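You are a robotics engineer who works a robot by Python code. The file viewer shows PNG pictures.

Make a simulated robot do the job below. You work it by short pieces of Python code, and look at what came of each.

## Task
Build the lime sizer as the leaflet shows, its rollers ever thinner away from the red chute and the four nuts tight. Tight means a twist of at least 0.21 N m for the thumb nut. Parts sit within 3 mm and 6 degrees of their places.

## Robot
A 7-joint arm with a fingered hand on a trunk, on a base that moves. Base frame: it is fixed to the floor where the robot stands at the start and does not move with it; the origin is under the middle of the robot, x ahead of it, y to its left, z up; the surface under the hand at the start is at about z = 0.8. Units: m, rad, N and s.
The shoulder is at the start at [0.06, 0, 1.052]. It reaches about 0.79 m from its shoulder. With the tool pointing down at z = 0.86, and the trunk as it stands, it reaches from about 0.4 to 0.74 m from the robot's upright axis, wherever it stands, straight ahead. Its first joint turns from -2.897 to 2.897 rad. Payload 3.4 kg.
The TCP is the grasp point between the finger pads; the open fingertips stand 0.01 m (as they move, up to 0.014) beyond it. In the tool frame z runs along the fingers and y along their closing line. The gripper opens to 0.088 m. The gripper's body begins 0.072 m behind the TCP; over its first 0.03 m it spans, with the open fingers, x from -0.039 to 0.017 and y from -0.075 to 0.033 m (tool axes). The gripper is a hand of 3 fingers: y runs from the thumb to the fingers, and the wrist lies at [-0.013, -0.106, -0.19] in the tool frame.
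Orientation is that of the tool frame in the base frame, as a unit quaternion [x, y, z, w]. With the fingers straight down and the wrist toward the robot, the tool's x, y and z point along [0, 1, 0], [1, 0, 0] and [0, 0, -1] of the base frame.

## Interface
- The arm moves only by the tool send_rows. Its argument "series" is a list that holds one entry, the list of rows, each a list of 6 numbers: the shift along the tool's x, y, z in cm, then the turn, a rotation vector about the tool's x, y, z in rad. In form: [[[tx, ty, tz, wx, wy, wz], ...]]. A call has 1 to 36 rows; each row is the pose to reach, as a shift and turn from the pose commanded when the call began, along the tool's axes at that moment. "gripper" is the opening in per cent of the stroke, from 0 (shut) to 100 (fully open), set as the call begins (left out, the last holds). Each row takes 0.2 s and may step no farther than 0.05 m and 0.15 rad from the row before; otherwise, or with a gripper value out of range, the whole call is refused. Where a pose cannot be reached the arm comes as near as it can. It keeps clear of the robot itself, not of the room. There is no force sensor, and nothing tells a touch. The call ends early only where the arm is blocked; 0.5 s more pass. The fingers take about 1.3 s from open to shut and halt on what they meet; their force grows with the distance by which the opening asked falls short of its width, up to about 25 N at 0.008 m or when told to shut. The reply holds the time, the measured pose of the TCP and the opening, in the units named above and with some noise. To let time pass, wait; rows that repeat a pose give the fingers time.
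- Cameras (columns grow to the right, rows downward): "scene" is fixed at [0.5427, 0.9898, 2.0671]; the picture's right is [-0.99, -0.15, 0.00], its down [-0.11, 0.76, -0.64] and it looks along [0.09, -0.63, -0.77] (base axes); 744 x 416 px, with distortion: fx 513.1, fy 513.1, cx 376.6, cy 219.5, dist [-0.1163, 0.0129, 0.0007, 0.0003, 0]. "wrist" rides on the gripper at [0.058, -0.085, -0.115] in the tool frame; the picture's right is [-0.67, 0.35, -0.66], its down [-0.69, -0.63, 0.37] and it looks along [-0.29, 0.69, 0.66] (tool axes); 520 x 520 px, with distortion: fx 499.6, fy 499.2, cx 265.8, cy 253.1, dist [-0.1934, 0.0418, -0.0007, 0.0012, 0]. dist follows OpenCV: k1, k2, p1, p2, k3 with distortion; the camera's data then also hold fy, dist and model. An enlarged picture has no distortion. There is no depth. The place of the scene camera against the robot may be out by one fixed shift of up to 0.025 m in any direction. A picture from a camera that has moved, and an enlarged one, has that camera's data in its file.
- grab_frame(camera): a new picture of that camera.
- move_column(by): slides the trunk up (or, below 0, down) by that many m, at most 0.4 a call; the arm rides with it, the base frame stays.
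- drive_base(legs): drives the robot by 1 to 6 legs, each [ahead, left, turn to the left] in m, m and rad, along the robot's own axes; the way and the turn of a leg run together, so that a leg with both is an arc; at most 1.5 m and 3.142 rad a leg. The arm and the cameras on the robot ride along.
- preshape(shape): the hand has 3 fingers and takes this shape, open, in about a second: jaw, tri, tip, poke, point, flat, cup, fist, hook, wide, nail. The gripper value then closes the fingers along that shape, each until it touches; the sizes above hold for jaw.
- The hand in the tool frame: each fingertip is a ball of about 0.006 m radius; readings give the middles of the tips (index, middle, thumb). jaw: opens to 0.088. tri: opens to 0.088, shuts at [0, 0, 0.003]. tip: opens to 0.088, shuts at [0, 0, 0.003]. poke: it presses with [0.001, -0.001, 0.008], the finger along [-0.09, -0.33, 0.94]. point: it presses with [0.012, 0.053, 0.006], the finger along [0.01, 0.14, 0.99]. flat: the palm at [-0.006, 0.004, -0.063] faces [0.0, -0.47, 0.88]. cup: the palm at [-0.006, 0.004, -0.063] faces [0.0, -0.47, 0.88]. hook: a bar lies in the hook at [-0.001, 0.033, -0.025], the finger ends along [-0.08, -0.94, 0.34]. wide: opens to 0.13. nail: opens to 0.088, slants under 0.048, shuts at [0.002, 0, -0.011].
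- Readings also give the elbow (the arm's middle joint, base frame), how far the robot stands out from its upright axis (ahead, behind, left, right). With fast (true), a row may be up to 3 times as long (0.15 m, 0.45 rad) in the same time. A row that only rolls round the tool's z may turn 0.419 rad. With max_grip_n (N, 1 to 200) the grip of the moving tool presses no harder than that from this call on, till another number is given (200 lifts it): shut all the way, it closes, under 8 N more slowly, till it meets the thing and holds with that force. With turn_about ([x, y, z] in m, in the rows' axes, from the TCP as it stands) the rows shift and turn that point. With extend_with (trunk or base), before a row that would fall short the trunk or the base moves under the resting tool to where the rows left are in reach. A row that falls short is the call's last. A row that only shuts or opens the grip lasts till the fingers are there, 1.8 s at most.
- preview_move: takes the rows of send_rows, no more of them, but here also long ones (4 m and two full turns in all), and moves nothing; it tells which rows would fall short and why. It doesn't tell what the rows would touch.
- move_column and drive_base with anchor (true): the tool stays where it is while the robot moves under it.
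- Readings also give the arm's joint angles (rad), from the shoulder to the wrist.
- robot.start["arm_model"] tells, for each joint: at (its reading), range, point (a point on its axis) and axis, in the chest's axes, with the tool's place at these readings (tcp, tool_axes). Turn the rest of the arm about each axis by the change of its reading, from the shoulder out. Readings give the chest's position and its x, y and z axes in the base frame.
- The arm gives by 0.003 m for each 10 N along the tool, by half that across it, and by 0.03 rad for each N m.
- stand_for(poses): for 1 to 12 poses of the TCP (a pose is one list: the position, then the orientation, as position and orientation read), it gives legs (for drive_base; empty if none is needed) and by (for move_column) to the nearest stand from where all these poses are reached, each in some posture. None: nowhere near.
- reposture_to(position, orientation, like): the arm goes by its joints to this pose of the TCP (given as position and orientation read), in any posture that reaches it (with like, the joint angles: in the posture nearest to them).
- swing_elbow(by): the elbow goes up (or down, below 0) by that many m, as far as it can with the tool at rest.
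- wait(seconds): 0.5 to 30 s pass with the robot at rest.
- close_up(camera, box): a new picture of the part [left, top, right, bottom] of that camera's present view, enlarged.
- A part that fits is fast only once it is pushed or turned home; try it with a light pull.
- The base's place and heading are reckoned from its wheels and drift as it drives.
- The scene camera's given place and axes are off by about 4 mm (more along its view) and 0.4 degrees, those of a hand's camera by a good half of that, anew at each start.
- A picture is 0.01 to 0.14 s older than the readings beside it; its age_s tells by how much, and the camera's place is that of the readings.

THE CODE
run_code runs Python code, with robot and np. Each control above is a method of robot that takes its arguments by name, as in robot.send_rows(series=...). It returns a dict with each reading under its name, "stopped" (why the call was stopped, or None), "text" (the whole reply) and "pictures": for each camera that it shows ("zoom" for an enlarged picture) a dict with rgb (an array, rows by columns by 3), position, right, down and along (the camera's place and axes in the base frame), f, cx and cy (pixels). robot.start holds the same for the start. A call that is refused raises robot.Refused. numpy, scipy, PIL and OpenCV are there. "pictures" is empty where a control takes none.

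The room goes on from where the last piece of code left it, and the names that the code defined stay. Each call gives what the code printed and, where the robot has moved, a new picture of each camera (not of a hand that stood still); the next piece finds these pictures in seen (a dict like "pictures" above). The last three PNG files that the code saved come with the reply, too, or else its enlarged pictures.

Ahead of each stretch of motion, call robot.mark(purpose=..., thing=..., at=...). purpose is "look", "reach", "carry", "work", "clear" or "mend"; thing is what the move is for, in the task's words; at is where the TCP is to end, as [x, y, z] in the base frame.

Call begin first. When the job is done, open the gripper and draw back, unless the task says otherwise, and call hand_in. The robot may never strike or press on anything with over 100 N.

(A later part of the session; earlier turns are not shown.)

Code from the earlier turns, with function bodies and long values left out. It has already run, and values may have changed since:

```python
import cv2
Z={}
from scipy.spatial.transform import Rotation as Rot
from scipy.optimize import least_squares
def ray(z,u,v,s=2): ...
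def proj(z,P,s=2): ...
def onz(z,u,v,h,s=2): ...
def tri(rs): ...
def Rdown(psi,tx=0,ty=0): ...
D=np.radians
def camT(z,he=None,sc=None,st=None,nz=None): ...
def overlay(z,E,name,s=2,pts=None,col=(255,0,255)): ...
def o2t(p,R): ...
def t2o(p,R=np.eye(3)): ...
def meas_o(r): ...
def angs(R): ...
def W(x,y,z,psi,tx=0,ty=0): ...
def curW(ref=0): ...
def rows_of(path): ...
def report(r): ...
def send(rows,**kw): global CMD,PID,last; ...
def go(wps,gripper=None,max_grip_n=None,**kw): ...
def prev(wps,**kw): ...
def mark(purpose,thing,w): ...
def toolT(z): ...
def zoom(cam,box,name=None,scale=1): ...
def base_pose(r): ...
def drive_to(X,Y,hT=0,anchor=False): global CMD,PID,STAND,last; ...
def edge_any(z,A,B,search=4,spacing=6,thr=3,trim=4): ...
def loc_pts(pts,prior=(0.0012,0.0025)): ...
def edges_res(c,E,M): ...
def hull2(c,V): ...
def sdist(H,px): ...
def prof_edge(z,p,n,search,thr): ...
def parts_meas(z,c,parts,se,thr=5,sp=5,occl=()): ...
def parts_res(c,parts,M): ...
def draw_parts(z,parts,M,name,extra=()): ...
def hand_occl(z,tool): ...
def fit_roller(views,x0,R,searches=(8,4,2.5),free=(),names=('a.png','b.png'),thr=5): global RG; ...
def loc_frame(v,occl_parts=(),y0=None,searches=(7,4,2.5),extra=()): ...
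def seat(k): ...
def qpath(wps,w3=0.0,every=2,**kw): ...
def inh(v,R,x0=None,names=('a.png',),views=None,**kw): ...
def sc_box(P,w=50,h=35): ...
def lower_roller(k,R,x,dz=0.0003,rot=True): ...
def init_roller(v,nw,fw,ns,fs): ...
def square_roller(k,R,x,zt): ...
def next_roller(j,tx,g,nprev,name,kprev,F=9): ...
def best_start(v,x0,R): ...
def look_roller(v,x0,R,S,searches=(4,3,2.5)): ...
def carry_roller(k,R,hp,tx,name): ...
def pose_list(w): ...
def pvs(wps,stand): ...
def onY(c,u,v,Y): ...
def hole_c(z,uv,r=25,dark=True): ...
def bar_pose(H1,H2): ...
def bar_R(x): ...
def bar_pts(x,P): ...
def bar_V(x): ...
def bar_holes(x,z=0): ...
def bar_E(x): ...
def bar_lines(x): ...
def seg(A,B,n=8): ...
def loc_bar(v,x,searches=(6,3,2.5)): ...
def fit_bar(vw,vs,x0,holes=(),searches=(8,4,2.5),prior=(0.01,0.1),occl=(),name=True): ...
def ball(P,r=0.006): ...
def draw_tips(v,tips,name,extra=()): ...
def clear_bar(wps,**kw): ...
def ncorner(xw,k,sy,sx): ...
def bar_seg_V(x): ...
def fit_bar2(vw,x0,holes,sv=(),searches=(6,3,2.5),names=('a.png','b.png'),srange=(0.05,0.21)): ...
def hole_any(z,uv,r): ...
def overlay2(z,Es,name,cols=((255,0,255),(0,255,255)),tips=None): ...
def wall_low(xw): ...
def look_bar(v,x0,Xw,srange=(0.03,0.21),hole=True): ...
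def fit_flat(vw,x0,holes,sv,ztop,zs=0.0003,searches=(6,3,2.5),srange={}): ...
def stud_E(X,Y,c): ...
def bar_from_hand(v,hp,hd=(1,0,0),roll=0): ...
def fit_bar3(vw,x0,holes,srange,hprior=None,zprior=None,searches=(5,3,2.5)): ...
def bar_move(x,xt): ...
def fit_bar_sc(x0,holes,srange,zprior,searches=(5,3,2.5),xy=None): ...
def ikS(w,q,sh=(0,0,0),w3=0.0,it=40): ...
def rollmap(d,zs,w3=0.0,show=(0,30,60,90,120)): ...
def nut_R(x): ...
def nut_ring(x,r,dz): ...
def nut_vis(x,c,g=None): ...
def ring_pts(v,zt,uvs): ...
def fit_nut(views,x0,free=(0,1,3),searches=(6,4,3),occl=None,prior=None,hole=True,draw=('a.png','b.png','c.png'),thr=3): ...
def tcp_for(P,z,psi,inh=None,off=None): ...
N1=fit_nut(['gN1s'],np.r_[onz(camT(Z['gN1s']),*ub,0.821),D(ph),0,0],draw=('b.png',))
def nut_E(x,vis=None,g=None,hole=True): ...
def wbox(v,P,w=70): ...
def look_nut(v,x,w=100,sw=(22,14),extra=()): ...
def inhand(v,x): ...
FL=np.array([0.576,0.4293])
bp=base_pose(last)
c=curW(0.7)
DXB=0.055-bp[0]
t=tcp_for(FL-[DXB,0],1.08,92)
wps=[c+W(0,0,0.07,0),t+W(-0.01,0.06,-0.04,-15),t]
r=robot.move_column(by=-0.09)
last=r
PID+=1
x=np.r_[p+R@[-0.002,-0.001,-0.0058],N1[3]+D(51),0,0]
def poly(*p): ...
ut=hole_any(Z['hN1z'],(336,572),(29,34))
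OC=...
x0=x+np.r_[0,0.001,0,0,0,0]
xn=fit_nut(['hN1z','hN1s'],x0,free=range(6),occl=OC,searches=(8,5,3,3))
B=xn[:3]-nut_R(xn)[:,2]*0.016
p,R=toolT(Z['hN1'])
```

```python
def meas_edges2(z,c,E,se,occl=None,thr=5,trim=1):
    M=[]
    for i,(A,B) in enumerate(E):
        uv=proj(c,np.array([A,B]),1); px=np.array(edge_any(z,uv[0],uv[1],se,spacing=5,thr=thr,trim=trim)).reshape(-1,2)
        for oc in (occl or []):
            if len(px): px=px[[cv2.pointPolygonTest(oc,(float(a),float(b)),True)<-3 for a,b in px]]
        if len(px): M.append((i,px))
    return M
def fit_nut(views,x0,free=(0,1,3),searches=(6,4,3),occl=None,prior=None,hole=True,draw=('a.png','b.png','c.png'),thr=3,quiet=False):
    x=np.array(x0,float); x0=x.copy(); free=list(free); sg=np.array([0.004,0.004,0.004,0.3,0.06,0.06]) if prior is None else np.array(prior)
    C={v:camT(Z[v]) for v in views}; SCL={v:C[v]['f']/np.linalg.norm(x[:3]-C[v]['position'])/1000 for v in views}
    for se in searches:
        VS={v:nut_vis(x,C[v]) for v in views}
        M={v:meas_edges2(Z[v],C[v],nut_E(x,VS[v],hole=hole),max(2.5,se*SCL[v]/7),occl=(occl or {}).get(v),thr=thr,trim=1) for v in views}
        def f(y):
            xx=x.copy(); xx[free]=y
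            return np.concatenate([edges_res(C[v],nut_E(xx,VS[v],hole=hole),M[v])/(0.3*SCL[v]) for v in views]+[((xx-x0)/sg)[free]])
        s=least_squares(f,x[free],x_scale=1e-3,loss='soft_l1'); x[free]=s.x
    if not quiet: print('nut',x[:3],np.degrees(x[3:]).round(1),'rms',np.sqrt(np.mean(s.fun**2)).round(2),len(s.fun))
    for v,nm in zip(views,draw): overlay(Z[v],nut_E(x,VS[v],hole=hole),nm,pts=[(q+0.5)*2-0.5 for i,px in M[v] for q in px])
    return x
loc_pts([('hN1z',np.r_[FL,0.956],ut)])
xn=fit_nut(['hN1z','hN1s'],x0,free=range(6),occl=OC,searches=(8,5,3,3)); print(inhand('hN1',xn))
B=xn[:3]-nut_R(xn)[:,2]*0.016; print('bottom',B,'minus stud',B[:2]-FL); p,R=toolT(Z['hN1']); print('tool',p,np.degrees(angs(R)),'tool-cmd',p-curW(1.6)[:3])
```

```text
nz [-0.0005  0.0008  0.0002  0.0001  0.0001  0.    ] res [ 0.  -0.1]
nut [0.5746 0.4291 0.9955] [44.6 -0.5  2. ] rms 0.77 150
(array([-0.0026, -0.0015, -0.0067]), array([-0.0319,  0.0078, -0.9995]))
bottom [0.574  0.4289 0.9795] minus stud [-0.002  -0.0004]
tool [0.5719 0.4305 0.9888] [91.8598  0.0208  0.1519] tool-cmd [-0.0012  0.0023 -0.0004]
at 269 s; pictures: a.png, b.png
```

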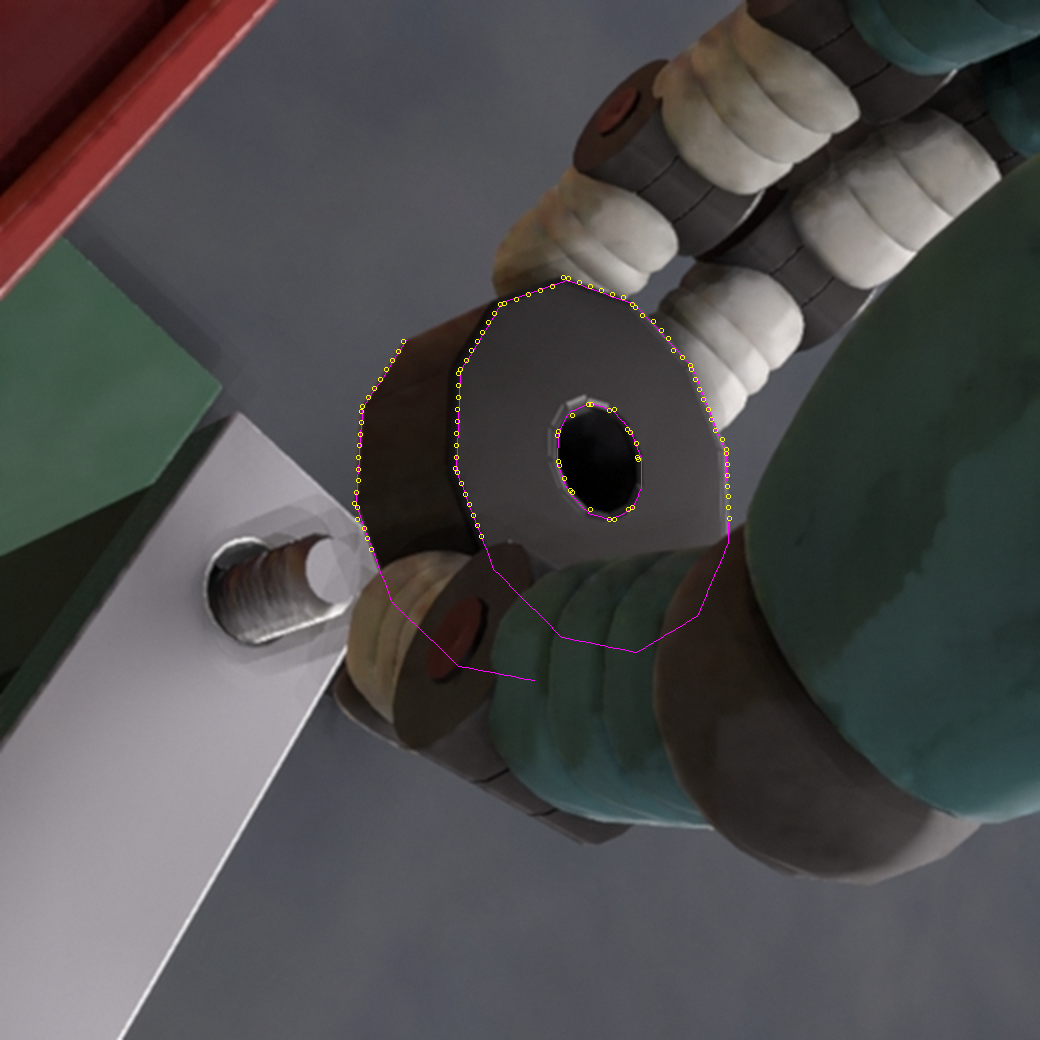

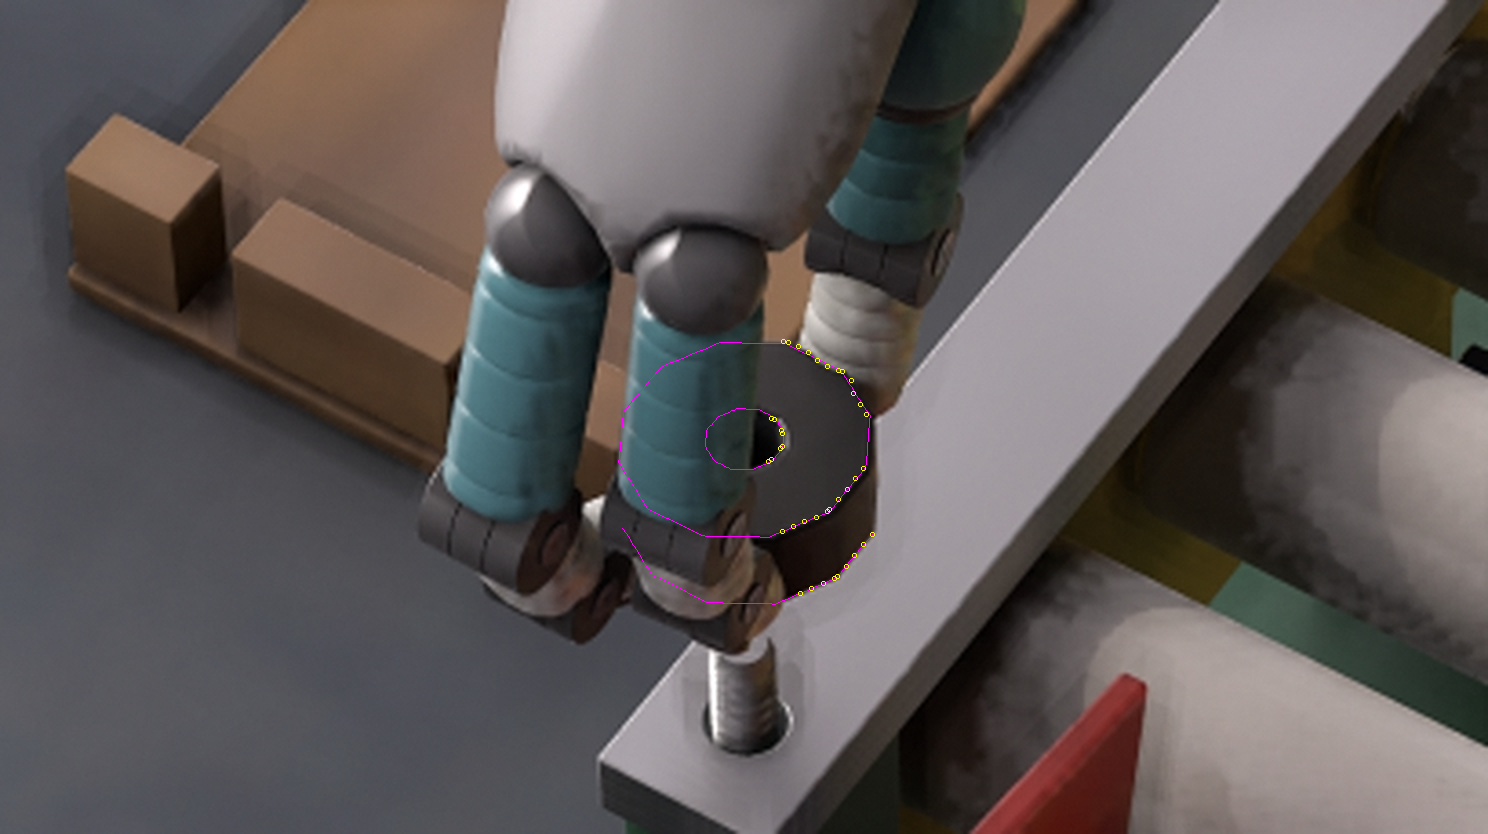

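```python
c=curW(1.6); c[4:]=0; CMD=list(t2o(c[:3],Rdown(*c[3:])))
d=np.array([0.0019,0.0003])
path=[c+W(*(d*0.7),-0.008,0),c+W(*d,-0.016,0),c+W(*d,-0.021,0),c+W(*d,-0.024,0),c+W(*d,-0.0265,0)]
mark('carry','first thumb nut',path[-1])
r=send(rows_of(path))
x=xn+np.r_[d,-0.0265,0,0,0]
look_nut('iN1',x,w=130,sw=(28,18))
xi=fit_nut(['iN1z','iN1s'],x,free=range(6),occl={'iN1z':OC['hN1z'],'iN1s':OC['hN1s']},searches=(8,5,3,3)); print(inhand('iN1',xi)); print(last['fingertips'])
```

```text
t 270.4 stopped None meas [0.576  0.4288 0.9621] [91.75  0.16  0.2 ] cmd [0.575  0.4285 0.9627] [91.75  0.    0.  ] gap 0.0226 q [0.321, 0.77, -0.175, 0.963, 0.689, 1.731, -2.058] trunk 0.115
cam in tool [ 0.0582 -0.0855 -0.115 ] [ 0.0029  0.0017 -0.0011]
nut [0.5769 0.4296 0.969 ] [40.9 -2.   1.7] rms 0.92 112
(array([-0.0007, -0.0004, -0.0066]), array([-0.0277,  0.0335, -0.9991]))
[[0.0064, 0.0166, 0.0028], [-0.0089, 0.0158, 0.0034], [0.0008, -0.0185, 0.0016]]
at 270 s; pictures: scene, wrist, a.png, b.png
```

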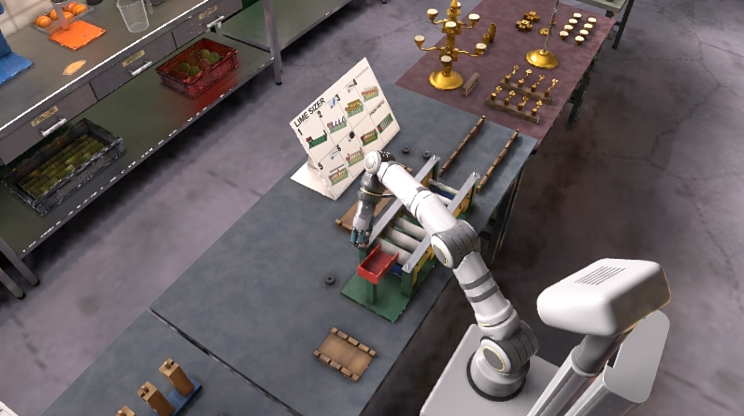

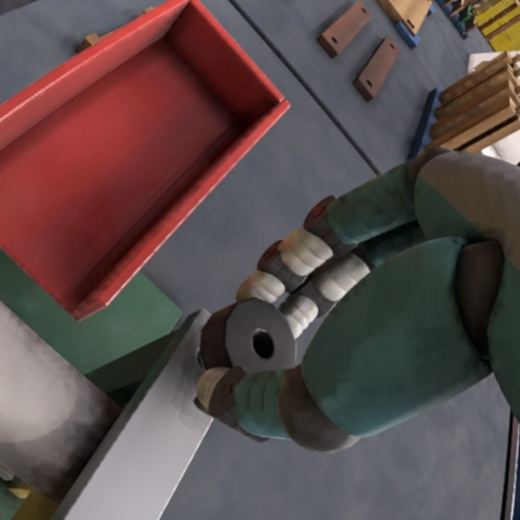

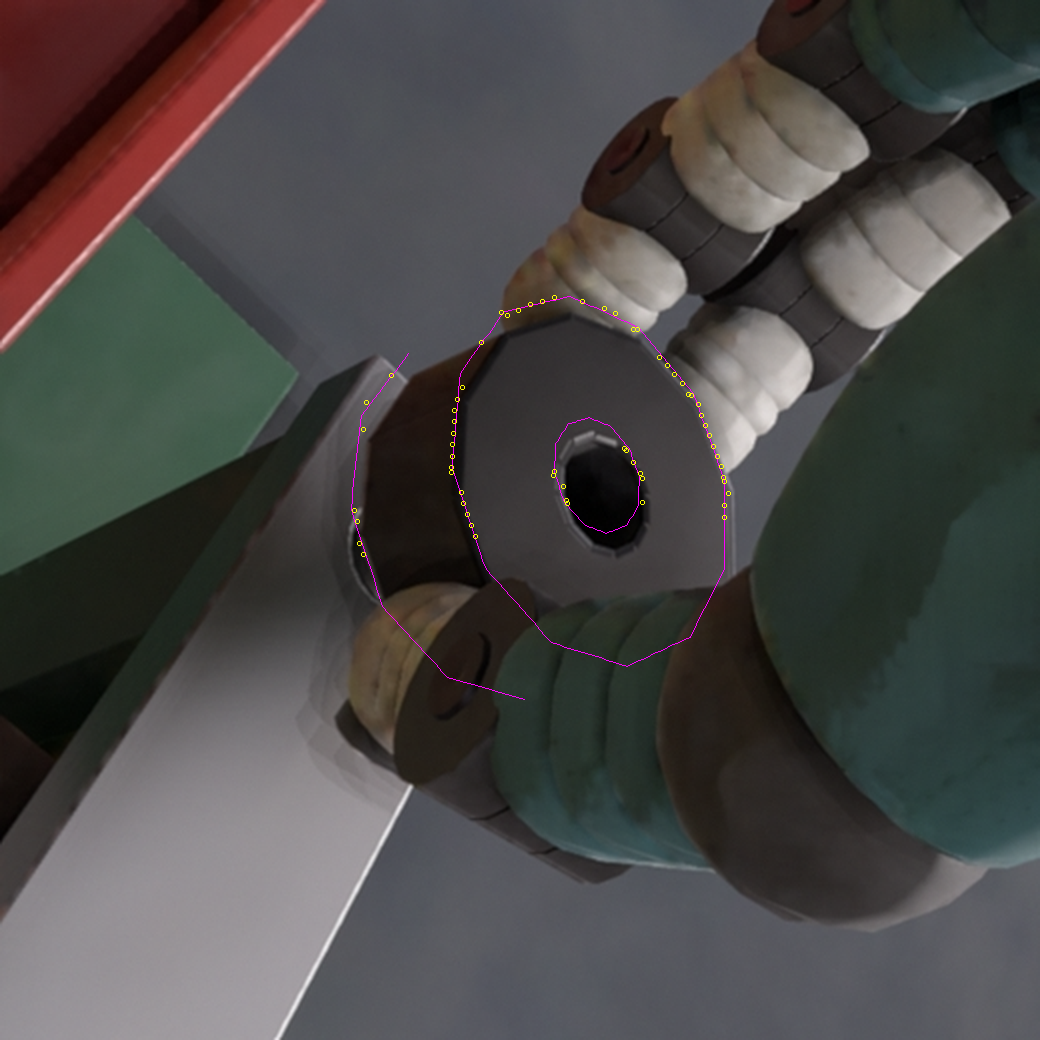

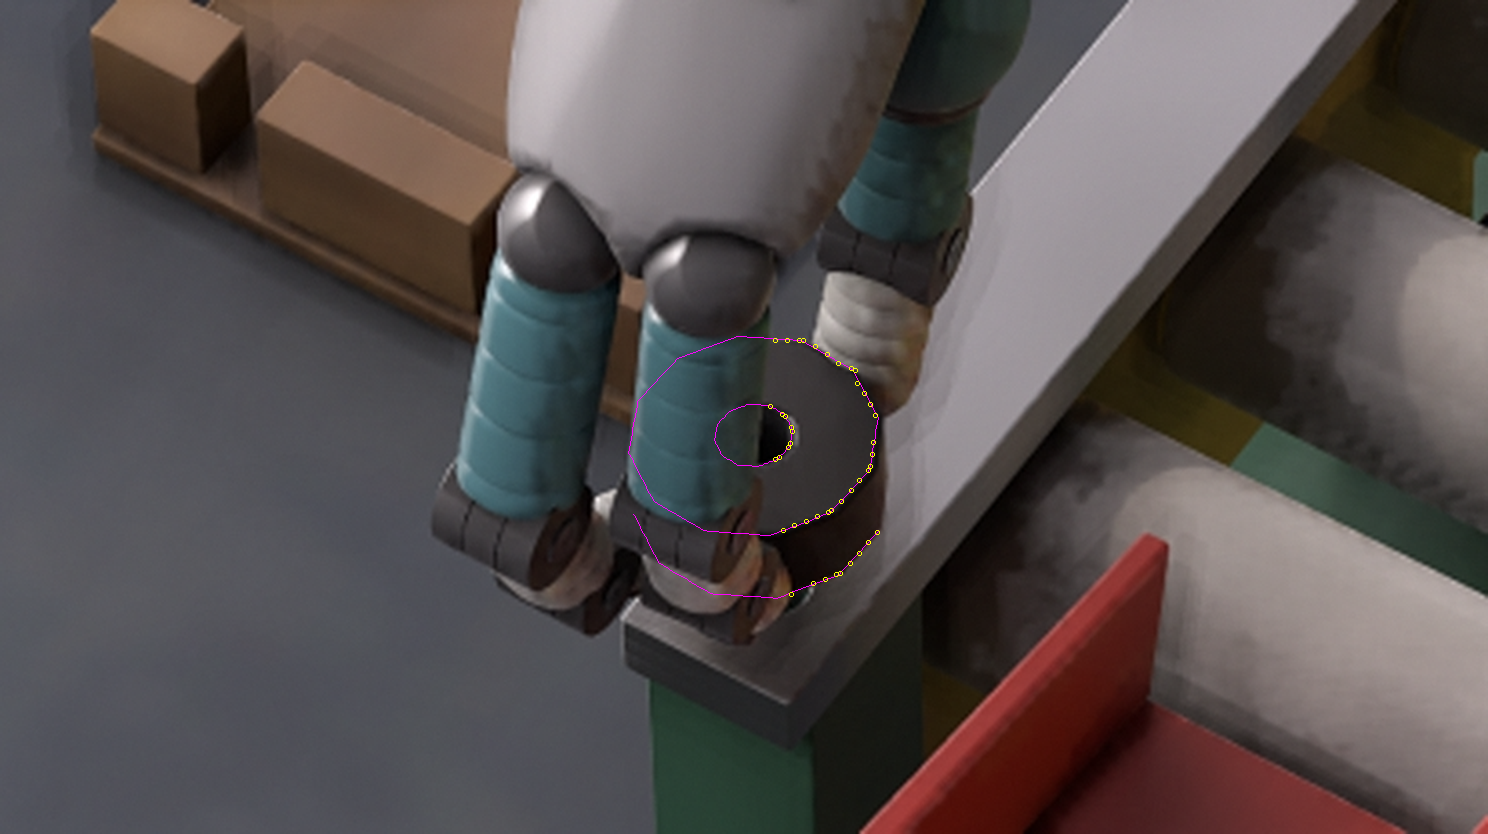

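```python
WB=[150,245,350,445]
OCW=[poly((255,740),(290,640),(345,632),(400,630),(440,625),(480,640),(520,660),(640,640),(750,630),(790,600),(800,520),(900,380),(1040,300),(1040,1040),(255,1040))]
def x_from_hand(v,h):
    p,R=toolT(Z[v]); Rn=R@h[1]; ax=Rn[:,2]; tl=np.cross([0,0,1],ax); Rz=Rot.from_rotvec(tl).as_matrix().T@Rn
    return np.r_[p+R@h[0],np.arctan2(Rz[1,0],Rz[0,0]),tl[:2]]
def hand_of(v,x):
    p,R=toolT(Z[v]); return [R.T@(x[:3]-p),R.T@nut_R(x)]
def hstr(h): return 'in hand %s axis %s phase %.1f'%((h[0]*1000).round(1),np.degrees(h[1][:2,2]).round(1),np.degrees(np.arctan2(h[1][1,0],h[1][0,0])))
h0=hand_of('hN1',xn); print(hstr(h0))
xa=fit_nut(['hN1z'],xn,free=range(6),occl=OC,searches=(5,3,3),prior=[0.0007,0.0007,0.0007,0.3,0.06,0.06],draw=()); print(hstr(hand_of('hN1',xa)))
Z['iN1w']=zoom('wrist',WB)
xb_=fit_nut(['iN1w'],x_from_hand('iN1',h0),free=range(6),occl={'iN1w':OCW},searches=(8,5,3,3),prior=[0.0007,0.0007,0.0007,0.3,0.06,0.06]); print(hstr(hand_of('iN1',xb_)))
xs=fit_nut(['iN1s'],np.r_[FL,0.969,D(44),0,0],free=(0,2,3),occl={'iN1s':[OC['hN1s'][0]+np.float32([5,0])]},searches=(8,5,3,3),draw=('b.png',))
xs=fit_nut(['iN1s'],np.r_[FL,0.969,D(44),0,0],free=(2,3),occl={'iN1s':[OC['hN1s'][0]+np.float32([5,0])]},searches=(8,5,3,3),draw=('b.png',))
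```

```text
in hand [-2.6 -1.5 -6.7] axis [-1.8  0.4] phase 137.3
nut [0.5744 0.4289 0.9958] [44.7 -1.   1.6] rms 0.73 109
in hand [-2.4 -1.7 -7. ] axis [-1.5  0.9] phase 137.2
nut [0.5785 0.4292 0.9686] [44.7 -1.2  2.3] rms 0.75 153
in hand [-2.3 -0.8 -6.3] axis [-2.2  1.1] phase 137.2
nut [0.5766 0.4293 0.9693] [42.2  0.   0. ] rms 1.36 46
nut [0.576  0.4293 0.97  ] [44.3  0.   0. ] rms 1.62 44
at 270 s; pictures: a.png, b.png
```

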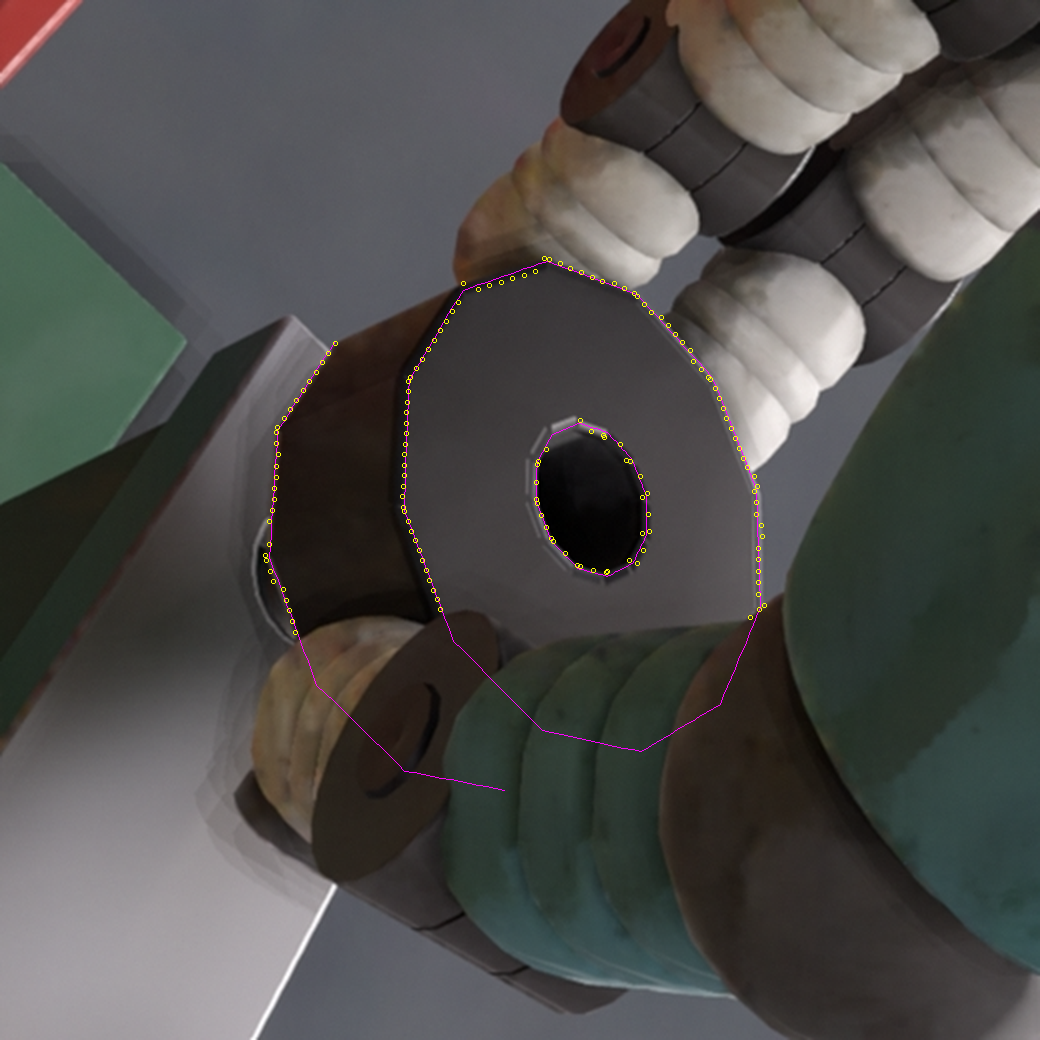

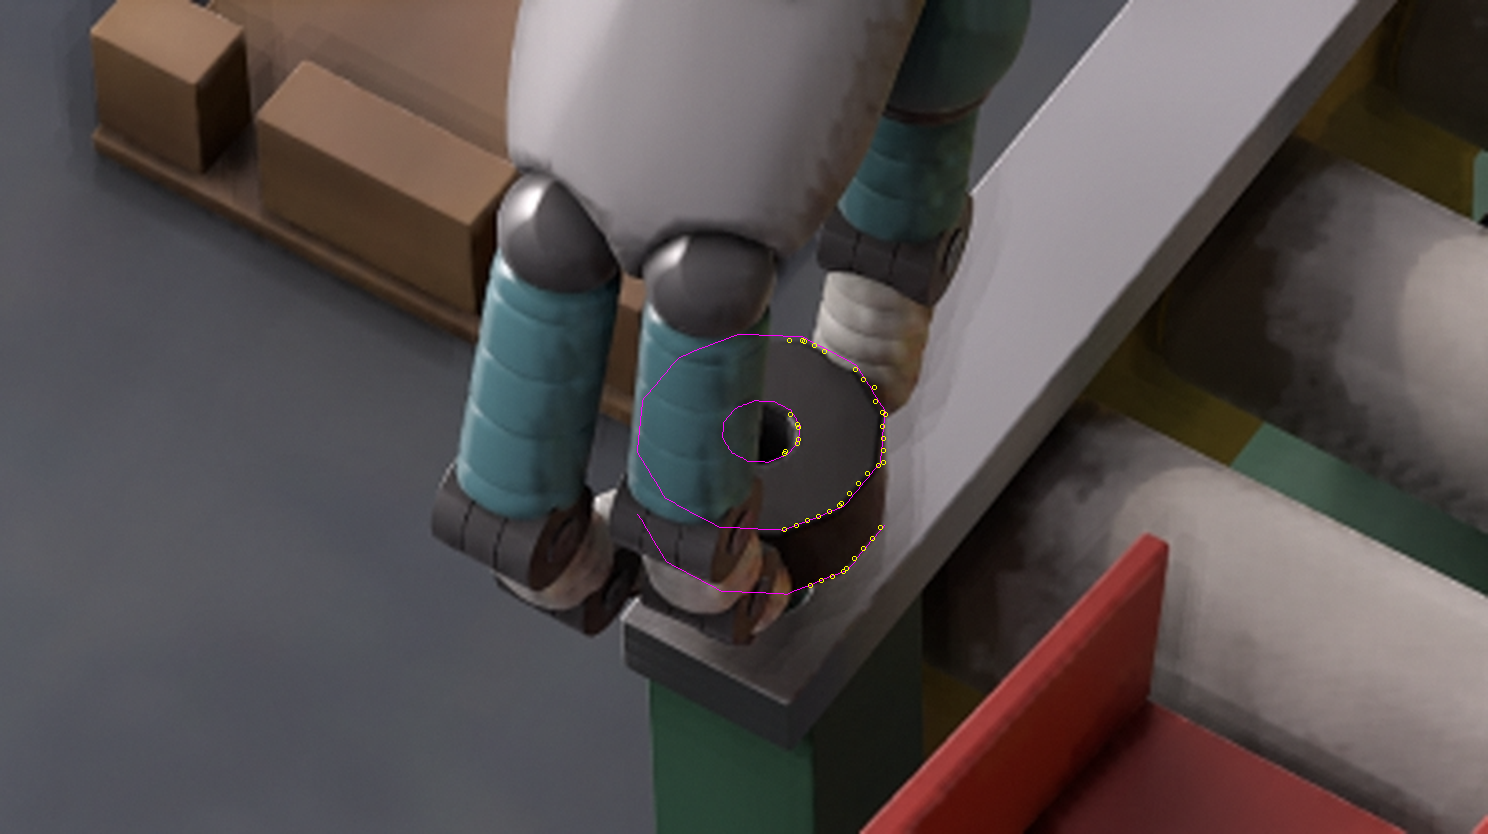

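```python
c=curW(1.6)
path=[c+W(0,0,-0.002,0),c+W(0,0,-0.0035,0)]
r=send(rows_of(path))
hN=hand_of('iN1',xb_); hN[0]=np.array([-0.0025,-0.0013,-0.0067])
def track(v,S,zt,ph=None,sc_occ=None,show=True):
    global hN
    Z[v]=zoom('wrist',WB); Z[v+'s']=zoom('scene',sc_box(np.r_[S,0.962],24,15))
    x=fit_nut([v],x_from_hand(v,hN),free=range(6),occl={v:OCW},searches=(9,6,3,3),prior=[0.001,0.001,0.001,0.3,0.06,0.06],quiet=True); h=hand_of(v,x); print(hstr(h),'world phase %.1f'%np.degrees(x[3]),'z %.4f'%x[2])
    xs=np.r_[S,zt,x[3],0,0]; overlay(Z[v+'s'],nut_E(xs,nut_vis(xs,camT(Z[v+'s']))),'b.png'); print(last['fingertips'])
    return x,h
x,h=track('jN1',FL,0.9658)
```

```text
t 271.2 stopped None meas [0.5763 0.4274 0.9585] [91.75  0.16  0.2 ] cmd [0.575  0.4285 0.9592] [91.75  0.    0.  ] gap 0.0217 q [0.321, 0.77, -0.173, 0.974, 0.688, 1.723, -2.063] trunk 0.115
cam in tool [ 0.0603 -0.0825 -0.114 ] [ 0.0033  0.0023 -0.0008]
in hand [-2.7 -0.5 -5.7] axis [-2.7  0.1] phase 137.1 world phase 44.7 z 0.9635
[[0.0064, 0.0166, 0.0028], [-0.0089, 0.0158, 0.0034], [0.0011, -0.0192, 0.0028]]
at 271 s; pictures: scene, wrist, a.png, b.png
```

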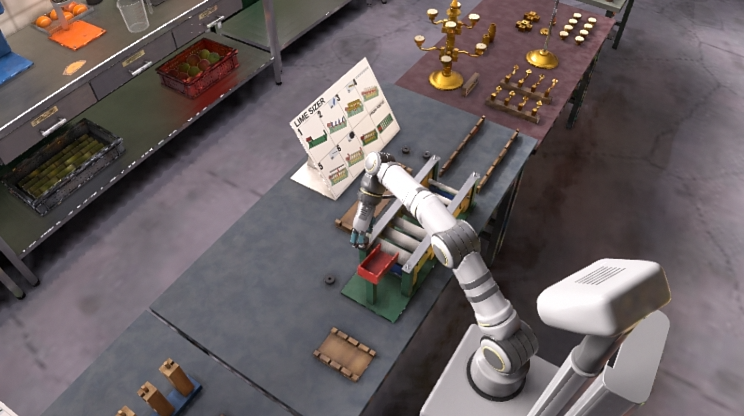

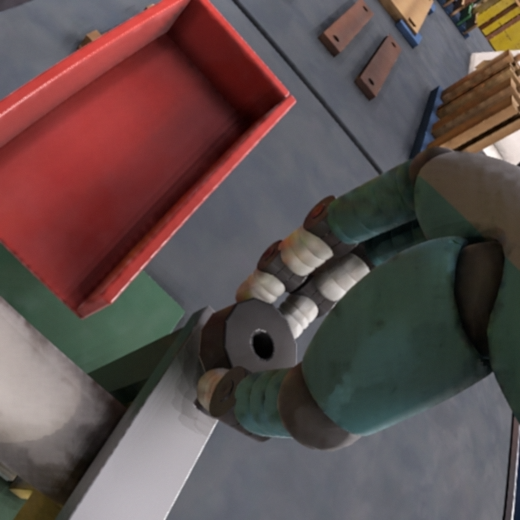

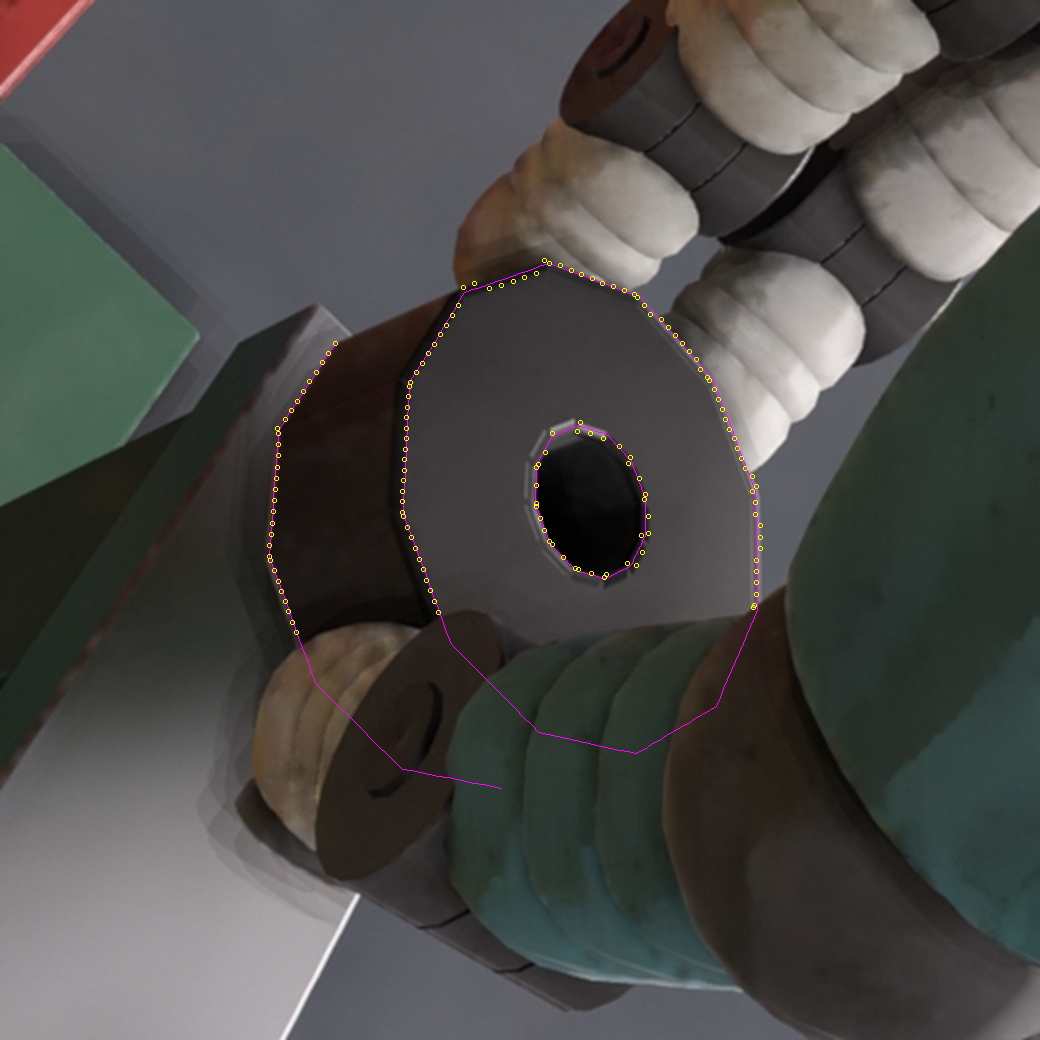

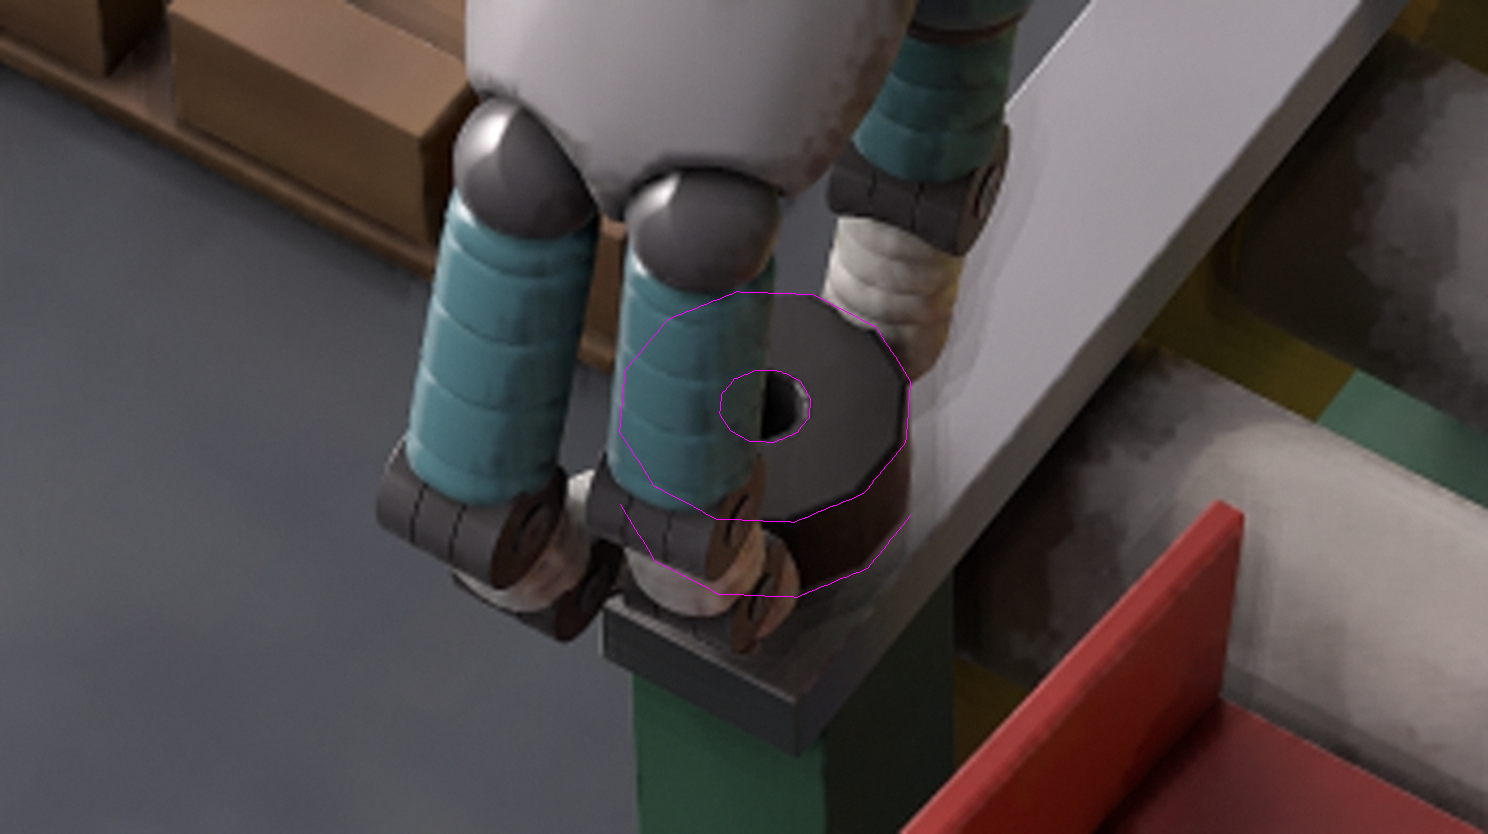

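```python
c=curW(1.6)
r=send(rows_of([c+W(0,0,-0.002,0),c+W(0,0,-0.0035,0)]))
x,h=track('kN1',FL,0.9623)
```

```text
t 272.1 stopped None meas [0.5753 0.4284 0.9565] [91.75  0.05  0.22] cmd [0.575  0.4285 0.9557] [91.75  0.    0.  ] gap 0.0225 q [0.321, 0.771, -0.173, 0.979, 0.688, 1.717, -2.068] trunk 0.115
cam in tool [ 0.0592 -0.0843 -0.1137] [ 0.0033  0.0019 -0.0019]
in hand [-2.1 -0.8 -6.7] axis [-0.4  0.2] phase 136.2 world phase 45.7 z 0.9622
[[0.0044, 0.0165, 0.0036], [-0.0104, 0.0157, 0.003], [0.0015, -0.0187, 0.002]]
at 272 s; pictures: scene, wrist, a.png, b.png
```

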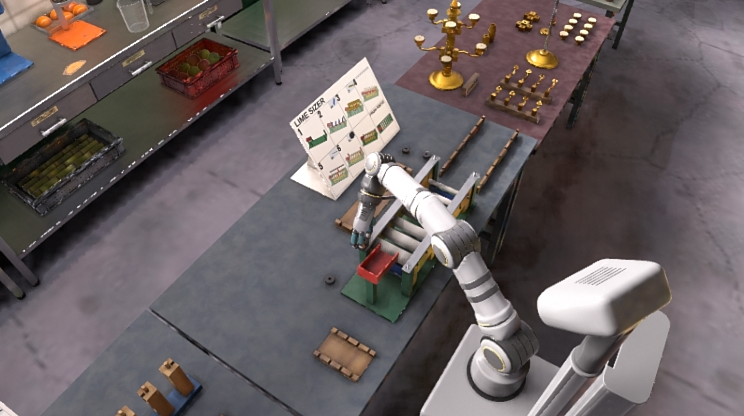

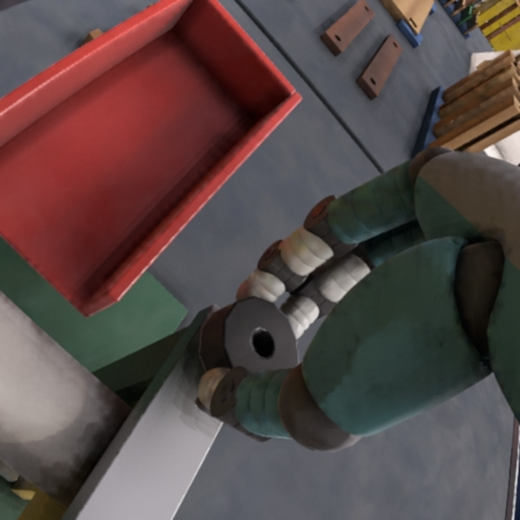

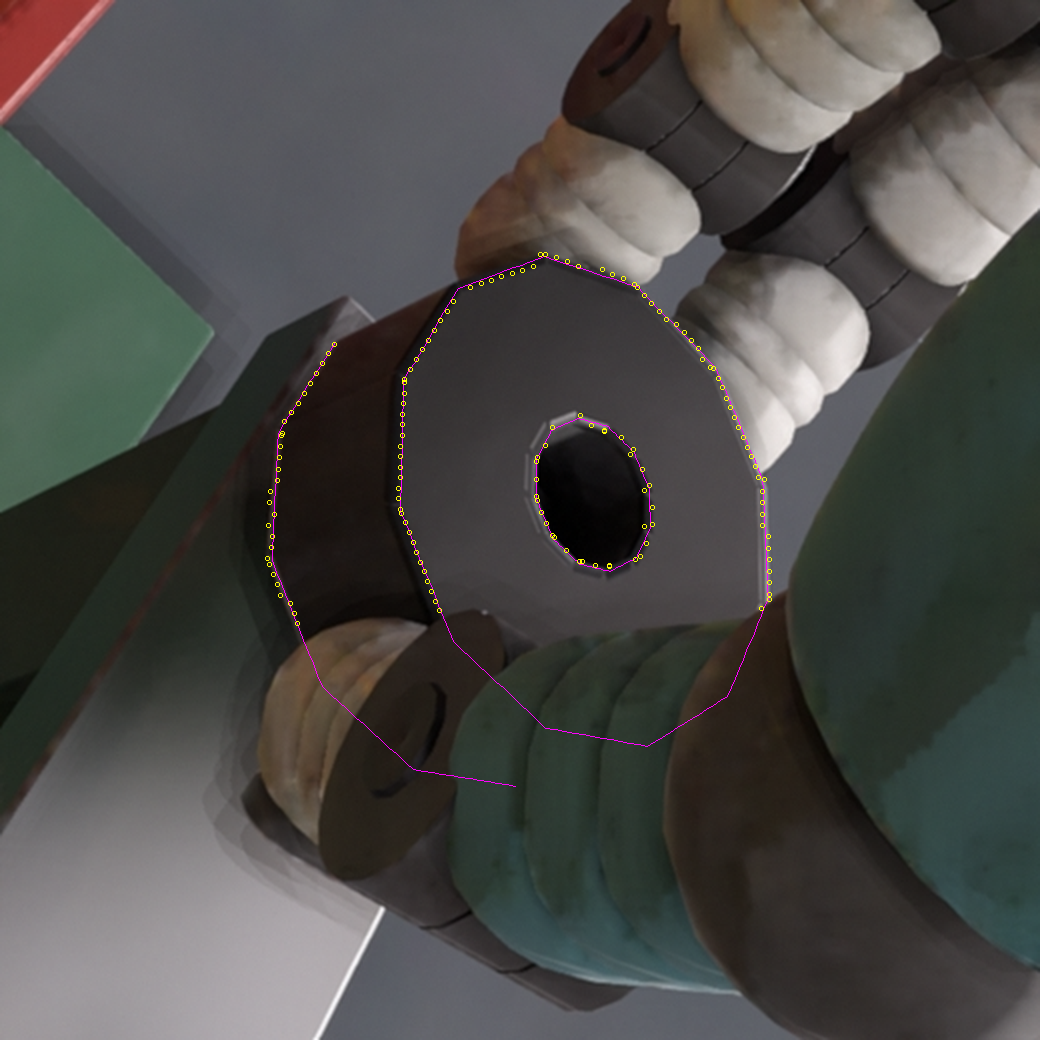

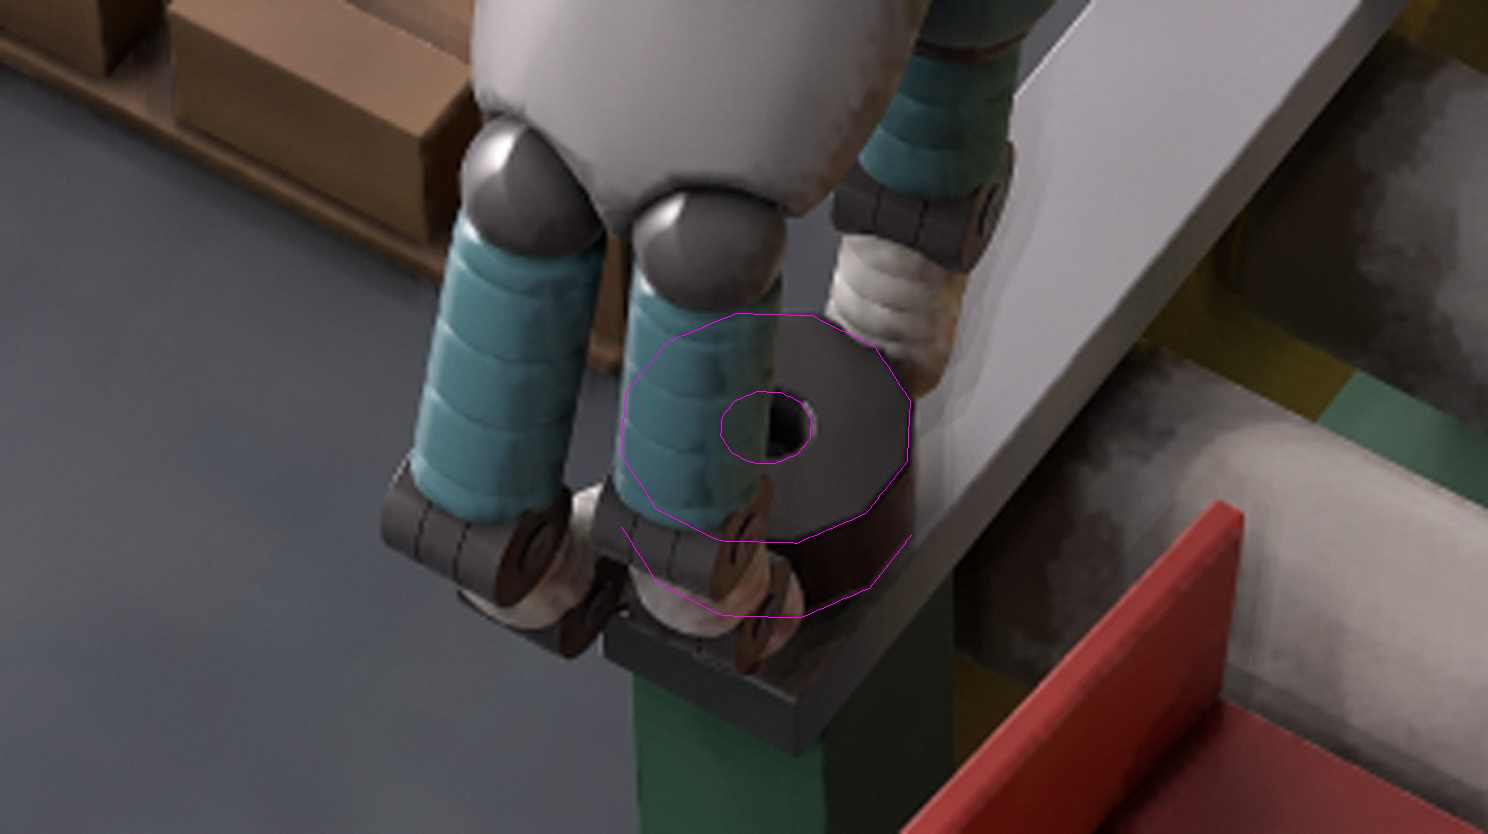

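```python
def ray_in(v,uv,org,psi):
    o,d=ray(camT(Z[v]),*uv); R=Rdown(D(psi)); return R.T@(o-org),R.T@d
oc=onz(camT(Z['cN1s']),753,439,0.821); ok=np.r_[FL,0.9628]
J={}
for nm,a,b in (('iDIP',(515,565),(762,625)),('iPIP',(432,483),(742,540)),('mPIP',(322,358),(533,545)),('tIP',(1017,428),(992,212))):
    J[nm]=tri([ray_in('cN1s',a,oc,41),ray_in('kN1s',b,ok,91.75)]); print(nm,(J[nm][0]*1000).round(1),np.round(J[nm][1],4))
def on_x(v,uv,org,psi,xx):
    o,d=ray_in(v,uv,org,psi); return o+d*(xx-o[0])/d[0]
print('mDIP',on_x('kN1s',(603,605),ok,91.75,0.0)*1000)
og=oc
for nm,a in (('iDIP',(392,577)),('iPIP',(347,486)),('mPIP',(240,360)),('tIP',(1112,410))):
    print('open',nm,(on_x('gN1bs',a,og,41,J[nm][0][0])*1000).round(1))
Z['ch']=zoom('scene',sc_box([0.506,0.46,0.96],40,25))
CH=[((0.536,0.41,0.9575),(0.536,0.52,0.978)),((0.476,0.41,0.9575),(0.476,0.52,0.978)),((0.476,0.52,0.978),(0.536,0.52,0.978))]
overlay(Z['ch'],[np.array(e) for e in CH],'a.png'); overlay(Z['hN1'],[np.array(e) for e in CH],'b.png')
```

```text
iDIP [14.4 24.  -4.7] [0.0003 0.0003]
iPIP [ 16.1  29.3 -25.6] [0.0001 0.0001]
mPIP [ -0.8  39.9 -25. ] [0.0003 0.0003]
tIP [  9.4 -27.6 -10.5] [0.0003 0.0003]
mDIP [ 0.     30.0634 -4.7601]
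open iDIP [14.4 36.2 -6. ]
open iPIP [ 16.1  37.5 -27.2]
open mPIP [ -0.8  48.  -26. ]
open tIP [  9.4 -37.5 -12.2]
at 272 s; pictures: a.png, b.png
```

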